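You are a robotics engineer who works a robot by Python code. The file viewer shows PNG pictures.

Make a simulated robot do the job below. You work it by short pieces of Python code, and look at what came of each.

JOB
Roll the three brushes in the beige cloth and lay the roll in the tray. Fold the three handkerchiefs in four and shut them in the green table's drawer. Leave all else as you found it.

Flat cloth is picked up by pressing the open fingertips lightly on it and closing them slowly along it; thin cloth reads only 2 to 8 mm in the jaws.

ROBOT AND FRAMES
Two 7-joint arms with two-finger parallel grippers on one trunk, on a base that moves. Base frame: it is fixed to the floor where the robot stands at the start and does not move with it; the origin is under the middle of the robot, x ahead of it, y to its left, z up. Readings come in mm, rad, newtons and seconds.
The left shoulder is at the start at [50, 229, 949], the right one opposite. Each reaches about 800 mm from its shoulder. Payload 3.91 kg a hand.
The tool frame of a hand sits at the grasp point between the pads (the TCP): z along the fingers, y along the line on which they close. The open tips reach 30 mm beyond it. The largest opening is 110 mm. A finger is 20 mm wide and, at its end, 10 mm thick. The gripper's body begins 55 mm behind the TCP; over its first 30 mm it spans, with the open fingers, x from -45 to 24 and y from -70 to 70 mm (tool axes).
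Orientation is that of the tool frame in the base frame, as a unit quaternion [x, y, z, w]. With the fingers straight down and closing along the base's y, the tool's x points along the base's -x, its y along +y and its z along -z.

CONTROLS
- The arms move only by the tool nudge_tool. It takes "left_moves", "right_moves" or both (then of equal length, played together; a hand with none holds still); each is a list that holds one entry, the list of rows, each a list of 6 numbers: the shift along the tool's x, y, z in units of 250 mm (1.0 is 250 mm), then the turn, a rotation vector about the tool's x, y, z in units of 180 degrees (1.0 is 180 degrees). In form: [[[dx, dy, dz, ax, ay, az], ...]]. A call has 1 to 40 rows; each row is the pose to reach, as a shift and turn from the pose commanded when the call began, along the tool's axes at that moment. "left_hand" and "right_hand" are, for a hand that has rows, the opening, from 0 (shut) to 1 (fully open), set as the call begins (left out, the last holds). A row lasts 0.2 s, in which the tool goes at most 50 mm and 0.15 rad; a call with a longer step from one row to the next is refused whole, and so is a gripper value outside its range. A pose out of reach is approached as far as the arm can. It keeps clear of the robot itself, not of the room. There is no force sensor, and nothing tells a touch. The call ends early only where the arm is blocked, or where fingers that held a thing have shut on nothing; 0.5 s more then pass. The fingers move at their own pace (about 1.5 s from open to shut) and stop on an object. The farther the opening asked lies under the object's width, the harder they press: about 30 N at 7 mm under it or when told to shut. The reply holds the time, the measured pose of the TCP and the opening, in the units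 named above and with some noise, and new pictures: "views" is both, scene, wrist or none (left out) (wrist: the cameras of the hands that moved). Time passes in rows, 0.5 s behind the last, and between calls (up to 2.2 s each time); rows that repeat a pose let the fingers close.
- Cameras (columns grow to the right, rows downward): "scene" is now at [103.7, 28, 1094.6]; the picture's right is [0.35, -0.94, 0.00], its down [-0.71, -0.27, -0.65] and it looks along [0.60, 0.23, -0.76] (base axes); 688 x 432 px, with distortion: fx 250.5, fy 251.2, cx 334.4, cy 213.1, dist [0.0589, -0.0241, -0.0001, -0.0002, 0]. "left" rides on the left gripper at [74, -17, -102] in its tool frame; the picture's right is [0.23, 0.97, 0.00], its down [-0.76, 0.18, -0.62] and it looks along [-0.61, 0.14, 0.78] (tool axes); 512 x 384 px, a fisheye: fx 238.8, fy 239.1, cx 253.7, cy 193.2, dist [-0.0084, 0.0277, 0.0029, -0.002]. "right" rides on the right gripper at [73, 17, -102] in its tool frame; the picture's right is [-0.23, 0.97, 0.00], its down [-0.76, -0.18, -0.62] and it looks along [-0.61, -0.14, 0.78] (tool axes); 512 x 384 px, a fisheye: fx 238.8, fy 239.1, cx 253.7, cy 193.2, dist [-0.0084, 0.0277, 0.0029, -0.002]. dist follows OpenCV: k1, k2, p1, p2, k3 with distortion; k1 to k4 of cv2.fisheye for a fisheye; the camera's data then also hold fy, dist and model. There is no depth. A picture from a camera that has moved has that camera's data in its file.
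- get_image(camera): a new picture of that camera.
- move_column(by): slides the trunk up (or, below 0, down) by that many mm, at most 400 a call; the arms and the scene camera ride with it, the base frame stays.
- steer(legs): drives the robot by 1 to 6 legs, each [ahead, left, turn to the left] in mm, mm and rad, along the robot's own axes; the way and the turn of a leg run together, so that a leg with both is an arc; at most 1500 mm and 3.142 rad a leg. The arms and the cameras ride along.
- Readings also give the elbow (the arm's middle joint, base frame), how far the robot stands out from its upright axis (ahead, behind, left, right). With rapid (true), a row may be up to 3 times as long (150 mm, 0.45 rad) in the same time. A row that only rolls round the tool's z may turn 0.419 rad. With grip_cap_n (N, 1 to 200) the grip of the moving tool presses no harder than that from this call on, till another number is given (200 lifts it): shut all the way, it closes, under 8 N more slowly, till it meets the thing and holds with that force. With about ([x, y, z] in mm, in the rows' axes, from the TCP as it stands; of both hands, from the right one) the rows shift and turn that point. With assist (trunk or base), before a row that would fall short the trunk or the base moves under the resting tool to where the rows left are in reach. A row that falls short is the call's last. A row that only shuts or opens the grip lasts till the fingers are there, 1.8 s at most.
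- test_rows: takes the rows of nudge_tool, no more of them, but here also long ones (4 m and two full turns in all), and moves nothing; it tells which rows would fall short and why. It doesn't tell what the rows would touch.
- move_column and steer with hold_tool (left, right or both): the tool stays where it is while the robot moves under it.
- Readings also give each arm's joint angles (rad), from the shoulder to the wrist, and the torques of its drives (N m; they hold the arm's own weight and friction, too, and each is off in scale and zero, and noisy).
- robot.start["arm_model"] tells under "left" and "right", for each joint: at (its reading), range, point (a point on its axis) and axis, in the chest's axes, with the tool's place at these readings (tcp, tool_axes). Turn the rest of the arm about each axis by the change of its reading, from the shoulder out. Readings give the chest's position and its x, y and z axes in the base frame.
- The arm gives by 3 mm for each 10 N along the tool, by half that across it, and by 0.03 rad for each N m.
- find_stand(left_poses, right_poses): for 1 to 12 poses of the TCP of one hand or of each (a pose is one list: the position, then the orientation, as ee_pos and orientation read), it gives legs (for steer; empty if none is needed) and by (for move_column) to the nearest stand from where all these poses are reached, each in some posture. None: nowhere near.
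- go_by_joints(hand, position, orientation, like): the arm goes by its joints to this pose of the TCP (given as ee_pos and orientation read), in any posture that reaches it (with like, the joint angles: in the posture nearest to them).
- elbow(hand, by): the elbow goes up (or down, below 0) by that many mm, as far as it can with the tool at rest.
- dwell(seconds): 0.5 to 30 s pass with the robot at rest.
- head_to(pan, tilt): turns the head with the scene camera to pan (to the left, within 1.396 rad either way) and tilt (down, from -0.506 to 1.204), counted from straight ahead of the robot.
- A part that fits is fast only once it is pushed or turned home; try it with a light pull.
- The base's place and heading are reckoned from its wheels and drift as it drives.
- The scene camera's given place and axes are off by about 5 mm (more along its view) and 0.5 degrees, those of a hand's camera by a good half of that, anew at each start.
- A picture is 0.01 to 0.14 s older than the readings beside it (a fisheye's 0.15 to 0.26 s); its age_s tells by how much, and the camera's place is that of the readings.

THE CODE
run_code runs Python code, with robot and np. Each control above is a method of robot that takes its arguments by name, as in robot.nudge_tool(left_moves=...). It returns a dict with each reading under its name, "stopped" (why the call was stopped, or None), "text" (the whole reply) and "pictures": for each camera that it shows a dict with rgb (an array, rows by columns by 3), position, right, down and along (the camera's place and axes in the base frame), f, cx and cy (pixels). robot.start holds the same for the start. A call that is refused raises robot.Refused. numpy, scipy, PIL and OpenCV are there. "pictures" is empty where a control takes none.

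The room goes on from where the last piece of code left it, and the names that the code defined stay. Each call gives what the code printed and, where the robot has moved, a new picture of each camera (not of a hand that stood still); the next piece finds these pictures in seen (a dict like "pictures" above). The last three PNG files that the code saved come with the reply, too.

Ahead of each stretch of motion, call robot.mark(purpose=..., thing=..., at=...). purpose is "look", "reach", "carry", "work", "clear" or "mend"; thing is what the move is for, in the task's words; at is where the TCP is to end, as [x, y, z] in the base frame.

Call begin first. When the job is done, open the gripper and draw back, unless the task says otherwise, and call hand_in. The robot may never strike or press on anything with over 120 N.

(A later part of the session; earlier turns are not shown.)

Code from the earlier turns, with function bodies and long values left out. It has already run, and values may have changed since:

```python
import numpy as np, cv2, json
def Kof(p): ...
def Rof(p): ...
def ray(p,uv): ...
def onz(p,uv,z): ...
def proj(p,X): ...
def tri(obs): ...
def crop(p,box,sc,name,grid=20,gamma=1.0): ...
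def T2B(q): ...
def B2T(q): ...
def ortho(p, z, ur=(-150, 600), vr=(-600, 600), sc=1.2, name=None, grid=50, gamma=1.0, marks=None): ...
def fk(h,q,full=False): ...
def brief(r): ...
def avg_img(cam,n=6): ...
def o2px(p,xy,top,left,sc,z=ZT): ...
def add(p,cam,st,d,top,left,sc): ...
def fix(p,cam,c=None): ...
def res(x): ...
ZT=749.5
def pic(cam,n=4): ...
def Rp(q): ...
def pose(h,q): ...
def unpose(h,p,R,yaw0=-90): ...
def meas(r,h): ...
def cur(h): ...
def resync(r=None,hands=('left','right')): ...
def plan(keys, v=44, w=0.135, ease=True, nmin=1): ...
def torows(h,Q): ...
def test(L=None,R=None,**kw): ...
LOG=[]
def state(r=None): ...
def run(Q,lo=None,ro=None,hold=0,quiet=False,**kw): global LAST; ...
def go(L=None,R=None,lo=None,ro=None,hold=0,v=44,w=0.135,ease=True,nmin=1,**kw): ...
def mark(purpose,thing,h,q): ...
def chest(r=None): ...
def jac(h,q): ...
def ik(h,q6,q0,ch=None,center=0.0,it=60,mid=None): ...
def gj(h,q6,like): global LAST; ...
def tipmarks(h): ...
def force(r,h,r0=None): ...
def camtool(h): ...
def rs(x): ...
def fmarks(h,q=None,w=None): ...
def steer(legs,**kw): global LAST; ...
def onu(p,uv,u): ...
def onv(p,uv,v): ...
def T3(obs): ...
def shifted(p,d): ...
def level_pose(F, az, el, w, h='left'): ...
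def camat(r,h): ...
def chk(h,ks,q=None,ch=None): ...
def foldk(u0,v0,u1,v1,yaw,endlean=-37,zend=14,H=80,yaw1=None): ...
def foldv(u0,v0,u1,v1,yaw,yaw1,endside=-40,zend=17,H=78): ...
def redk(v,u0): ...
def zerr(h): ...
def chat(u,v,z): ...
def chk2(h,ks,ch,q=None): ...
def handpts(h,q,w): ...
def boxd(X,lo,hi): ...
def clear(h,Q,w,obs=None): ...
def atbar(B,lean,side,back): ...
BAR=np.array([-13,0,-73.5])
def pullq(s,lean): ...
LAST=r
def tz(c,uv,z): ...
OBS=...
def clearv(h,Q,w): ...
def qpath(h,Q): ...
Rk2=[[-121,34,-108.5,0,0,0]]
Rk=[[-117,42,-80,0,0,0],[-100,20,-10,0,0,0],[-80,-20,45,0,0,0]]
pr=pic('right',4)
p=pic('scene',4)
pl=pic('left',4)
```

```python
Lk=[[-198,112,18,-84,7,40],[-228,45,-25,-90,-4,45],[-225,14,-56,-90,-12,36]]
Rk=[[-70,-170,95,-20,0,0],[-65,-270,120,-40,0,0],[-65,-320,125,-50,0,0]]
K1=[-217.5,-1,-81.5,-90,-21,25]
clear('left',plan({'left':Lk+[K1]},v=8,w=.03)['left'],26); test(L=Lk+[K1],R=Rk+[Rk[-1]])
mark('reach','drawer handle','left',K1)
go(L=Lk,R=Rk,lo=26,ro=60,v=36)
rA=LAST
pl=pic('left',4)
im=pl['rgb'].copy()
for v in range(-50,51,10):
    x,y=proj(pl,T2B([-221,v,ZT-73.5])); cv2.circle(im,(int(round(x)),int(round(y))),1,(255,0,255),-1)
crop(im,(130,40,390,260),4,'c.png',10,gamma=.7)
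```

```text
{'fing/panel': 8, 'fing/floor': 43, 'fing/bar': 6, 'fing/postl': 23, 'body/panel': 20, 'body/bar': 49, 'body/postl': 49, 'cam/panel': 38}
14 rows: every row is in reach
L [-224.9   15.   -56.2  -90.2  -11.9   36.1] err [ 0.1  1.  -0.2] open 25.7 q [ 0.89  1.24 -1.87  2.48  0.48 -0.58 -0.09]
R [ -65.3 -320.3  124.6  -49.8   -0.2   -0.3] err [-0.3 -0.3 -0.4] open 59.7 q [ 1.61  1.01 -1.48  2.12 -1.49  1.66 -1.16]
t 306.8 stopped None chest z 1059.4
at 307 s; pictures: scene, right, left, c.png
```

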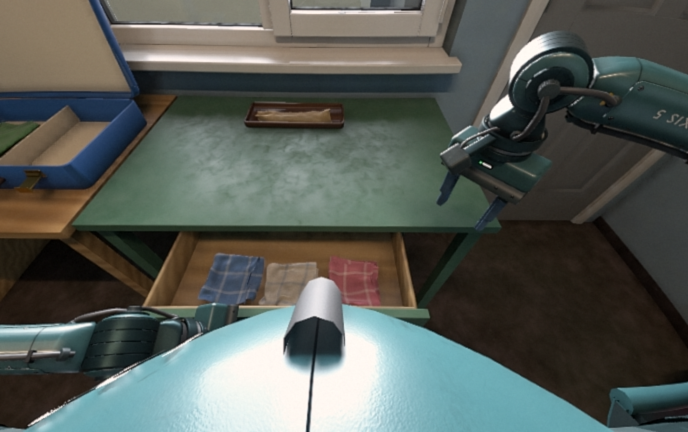

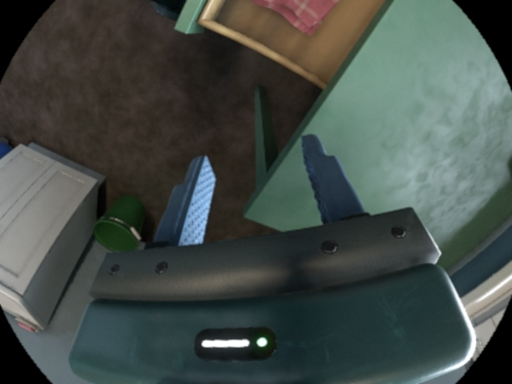

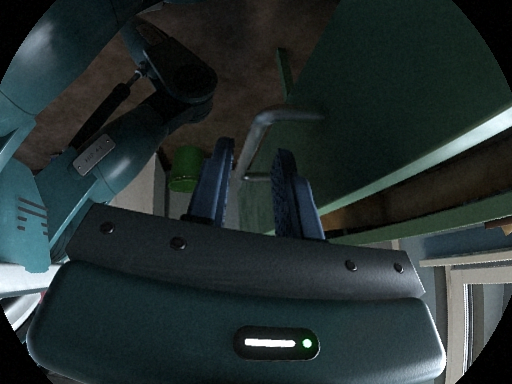

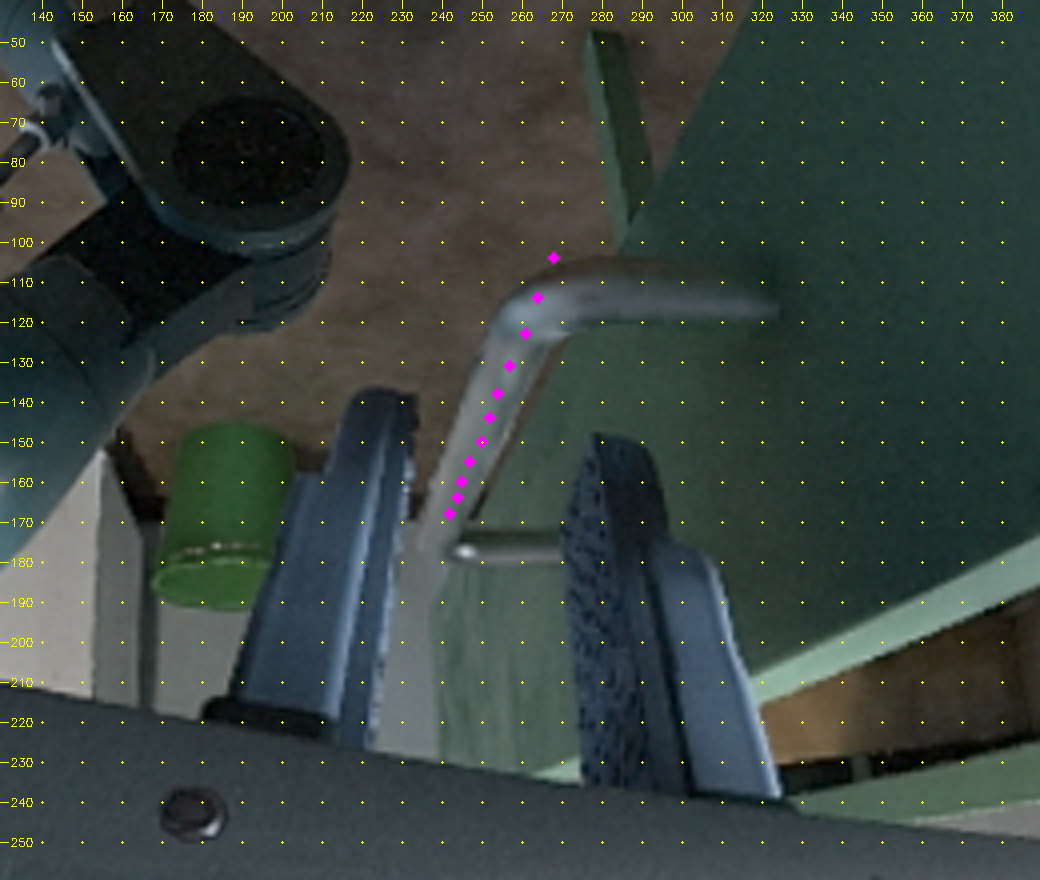

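```python
go(L=[K1],v=18,quiet=True); print(zerr('left'))
go(L=[K1],lo=0,ease=False,grip_cap_n=35,quiet=True); rB=LAST; print(LAST['left_opening'],zerr('left'))
def pq(s,lean): return atbar(BAR+[-s,0.012*s,0],lean,25,2)
Lk=[pq(155,-32),pq(95,-44),pq(35,-54),pq(10,-55)]
OBS_all=OBS
clear('left',plan({'left':Lk+[pq(0,-55)]},v=8,w=.03)['left'],10,{'top':OBS['top']})
t=robot.test_rows(left_moves=[torows('left',plan({'left':Lk+[pq(-15,-55)]},24)['left'])])['text']; print(t)
if t.startswith('every') and 8<LAST['left_opening']<12:
    mark('work','drawer','left',pq(0,-55))
    go(L=Lk,v=24)
    print(force(LAST,'left',rB).round(1))
```

```text
[ 0.6  0.2 -0.2]
9.9 [ 1.   0.2 -0.1]
{'fing/top': 31, 'body/top': 24, 'cam/top': 60}
every row is in reach
L [-22.2  -5.5 -79.2 -90.1 -54.   25.7] err [-8.2 -0.6  0.6] open 9.6 q [ 0.72  0.88 -1.64  2.05 -0.39 -0.75  0.22]
R [ -66.1 -320.1  125.3  -49.7   -0.3   -0.2] err [-1.1 -0.1  0.3] open 59.7 q [ 1.61  1.01 -1.48  2.12 -1.49  1.66 -1.16]
t 311.2 stopped None chest z 1059.1
[-23.4   5.2   5.7]
at 311 s; pictures: scene, left
```

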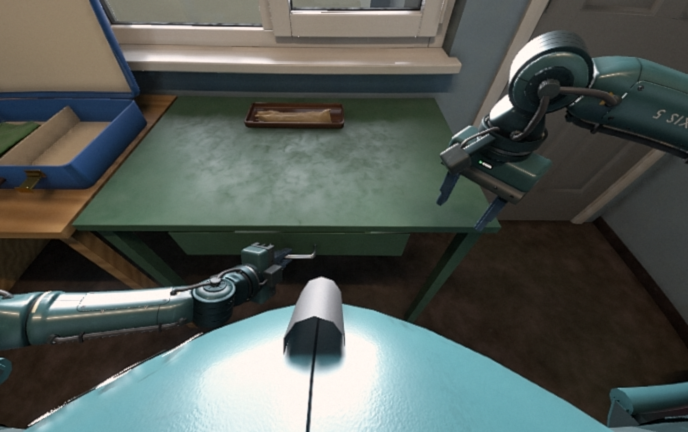

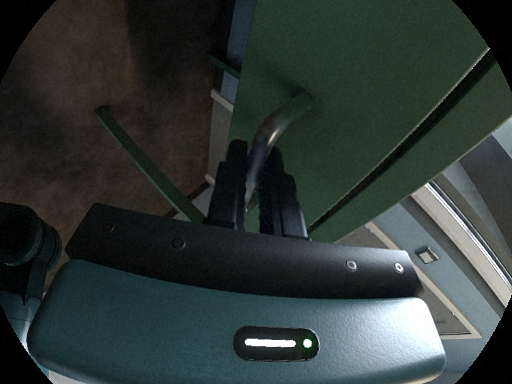

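```python
go(L=[pq(-14,-55)],v=8)
print(force(LAST,'left',rB).round(1))
pl=pic('left',3); crop(pl,(130,60,390,260),4,'c.png',10,gamma=.7)
```

```text
L [ -3.3  -5.8 -79.5 -90.2 -53.8  25.7] err [-13.2  -0.5   0.3] open 9.9 q [ 0.76  0.86 -1.63  2.   -0.34 -0.72  0.2 ]
R [ -66.6 -320.   125.6  -49.7   -0.3   -0.2] err [-1.6  0.   0.6] open 59.7 q [ 1.61  1.01 -1.48  2.12 -1.49  1.66 -1.16]
t 312.3 stopped None chest z 1059.2
[-34.    7.7   6.2]
at 312 s; pictures: scene, left, c.png
```

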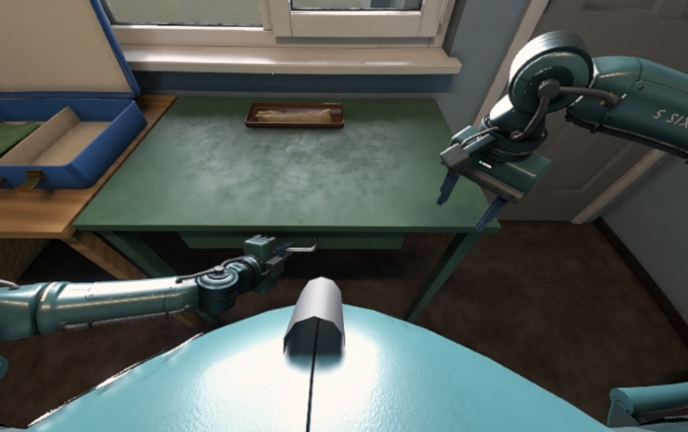

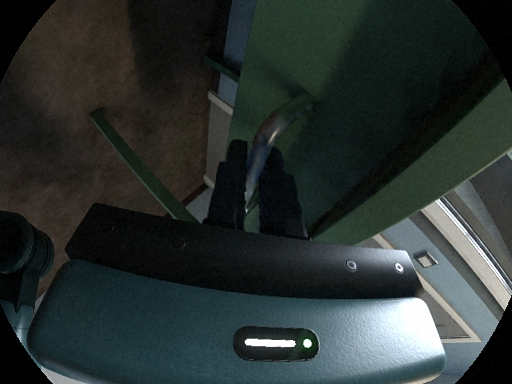

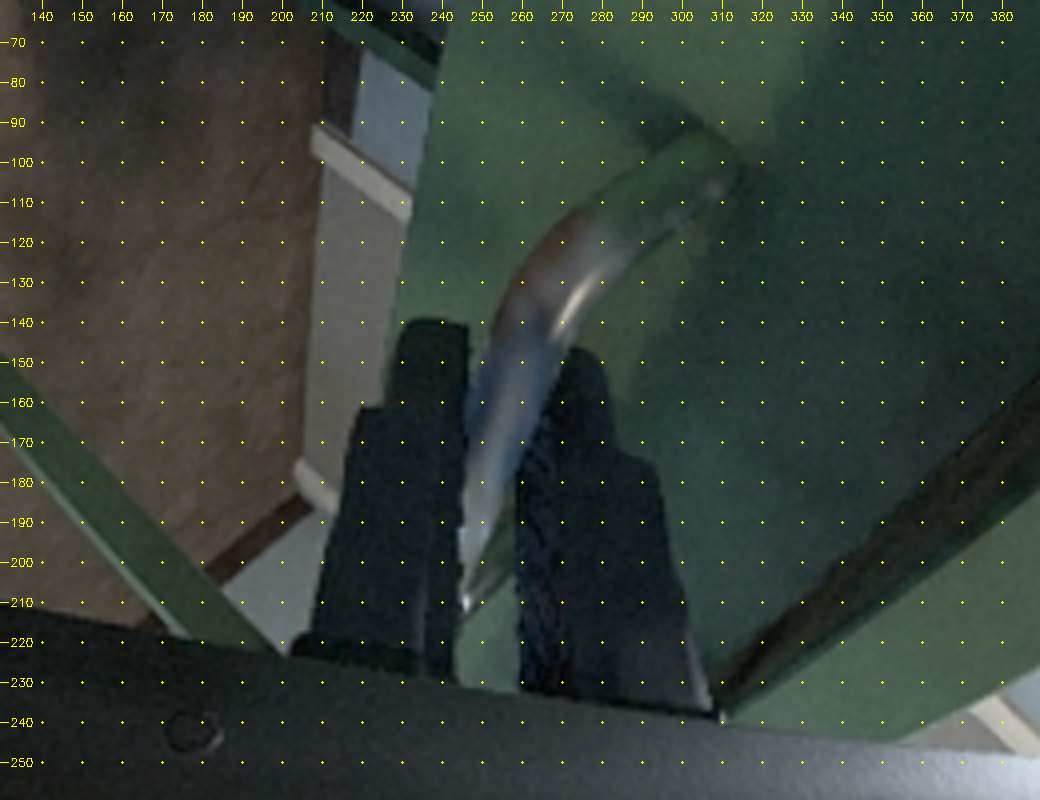

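```python
Kf=[-3.8,-5.6,-79.7,-90.1,-54,25.4]
Lk=[[-72,52,-8,-90,-46,22],[-85,150,80,-90,-22,12],[-80,210,125,-90,-8,4]]
mark('clear','drawer handle','left',Lk[-1])
go(L=[Kf],ease=False,quiet=True); print(zerr('left'))
go(L=[Kf],lo=24,ease=False,quiet=True,grip_cap_n=200); print(LAST['left_opening'])
go(L=[atbar(BAR,-54,25,52)],v=26,ease=False,quiet=True)
go(L=Lk,lo=70,v=40)
p=pic('scene',6); pl=pic('left',4); pr=pic('right',3)
crop(p,(230,85,360,145),9,'c.png',0,gamma=.8)
crop(p,(150,205,450,275),4,'c2.png',10,gamma=.7)
for z in (-76,): print(tz(p,(272,247),z))
```

```text
[ 0.6 -0.1  0.3]
23.8
L [-79.2 210.8 124.7 -90.   -8.2   4.3] err [ 0.8  0.8 -0.3] open 70.0 q [ 1.47  1.4  -1.35  2.23  1.58 -1.52 -0.75]
R [ -65.3 -320.1  124.8  -49.8   -0.3   -0.2] err [-0.3 -0.1 -0.2] open 59.7 q [ 1.61  1.01 -1.48  2.12 -1.49  1.66 -1.16]
t 316.5 stopped None chest z 1059.3
[ -6.3  45.5 -76. ]
at 317 s; pictures: scene, left, c.png, c2.png
```

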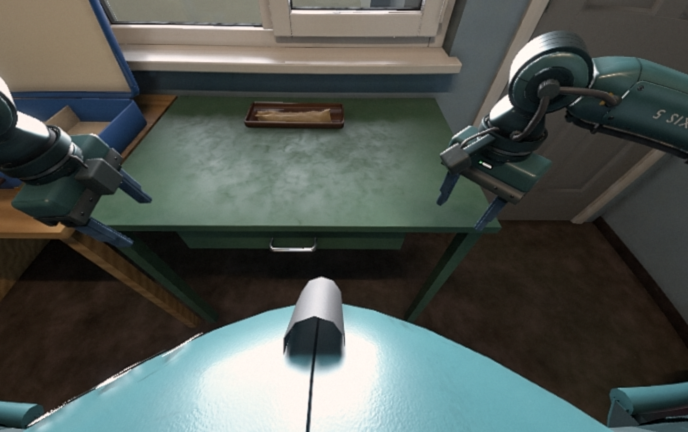

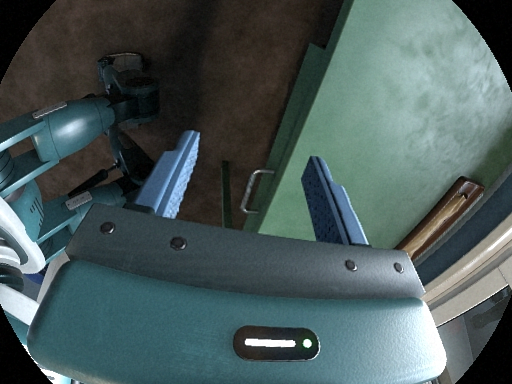

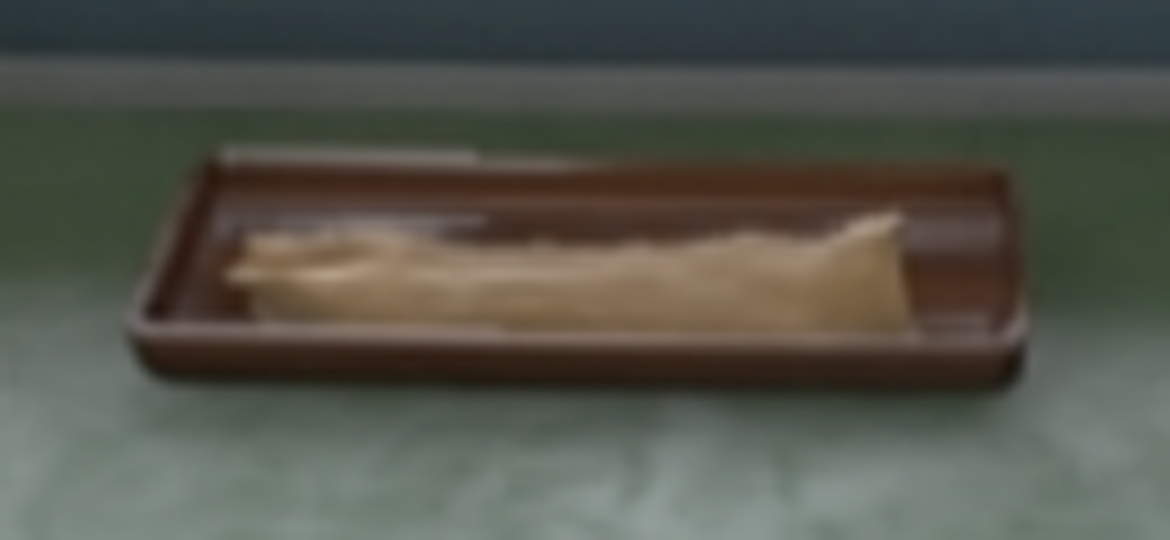

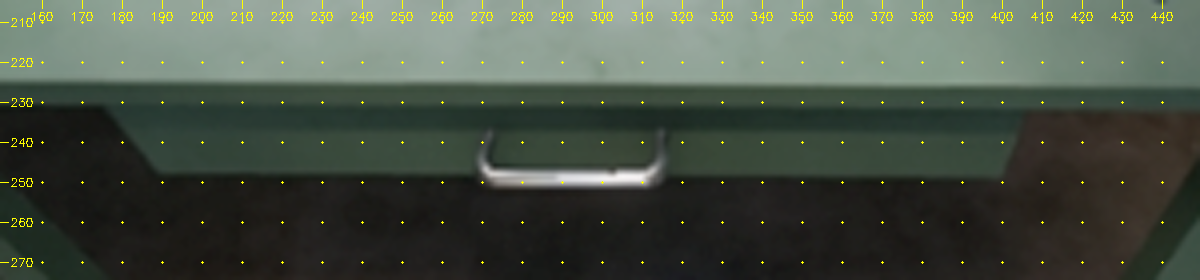

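```python
old=[r for r in LOG if r.get('pictures') and 'scene' in r['pictures']][-1]; po=fix(old['pictures']['scene'],'scene'); print(old['t'])
def barrow(c,x0,x1,y0,y1):
    g=c['rgb'][y0:y1,x0:x1].astype(float).mean((1,2)); w=np.clip(g-g.max()*.5,0,None); return (w*np.arange(y0,y1)).sum()/w.sum()
ya=barrow(po,285,305,255,268); yb=barrow(p,282,302,243,256)
print('before',tz(po,(295,ya),-76),'now',tz(p,(292,yb),-76))
```

```text
238.5
before [-12.3  -5.  -76. ] now [-12.7  -4.1 -76. ]
at 317 s; pictures: none, as the robot has not moved
```

Request:
hand_in()

```text
Handed in.
```

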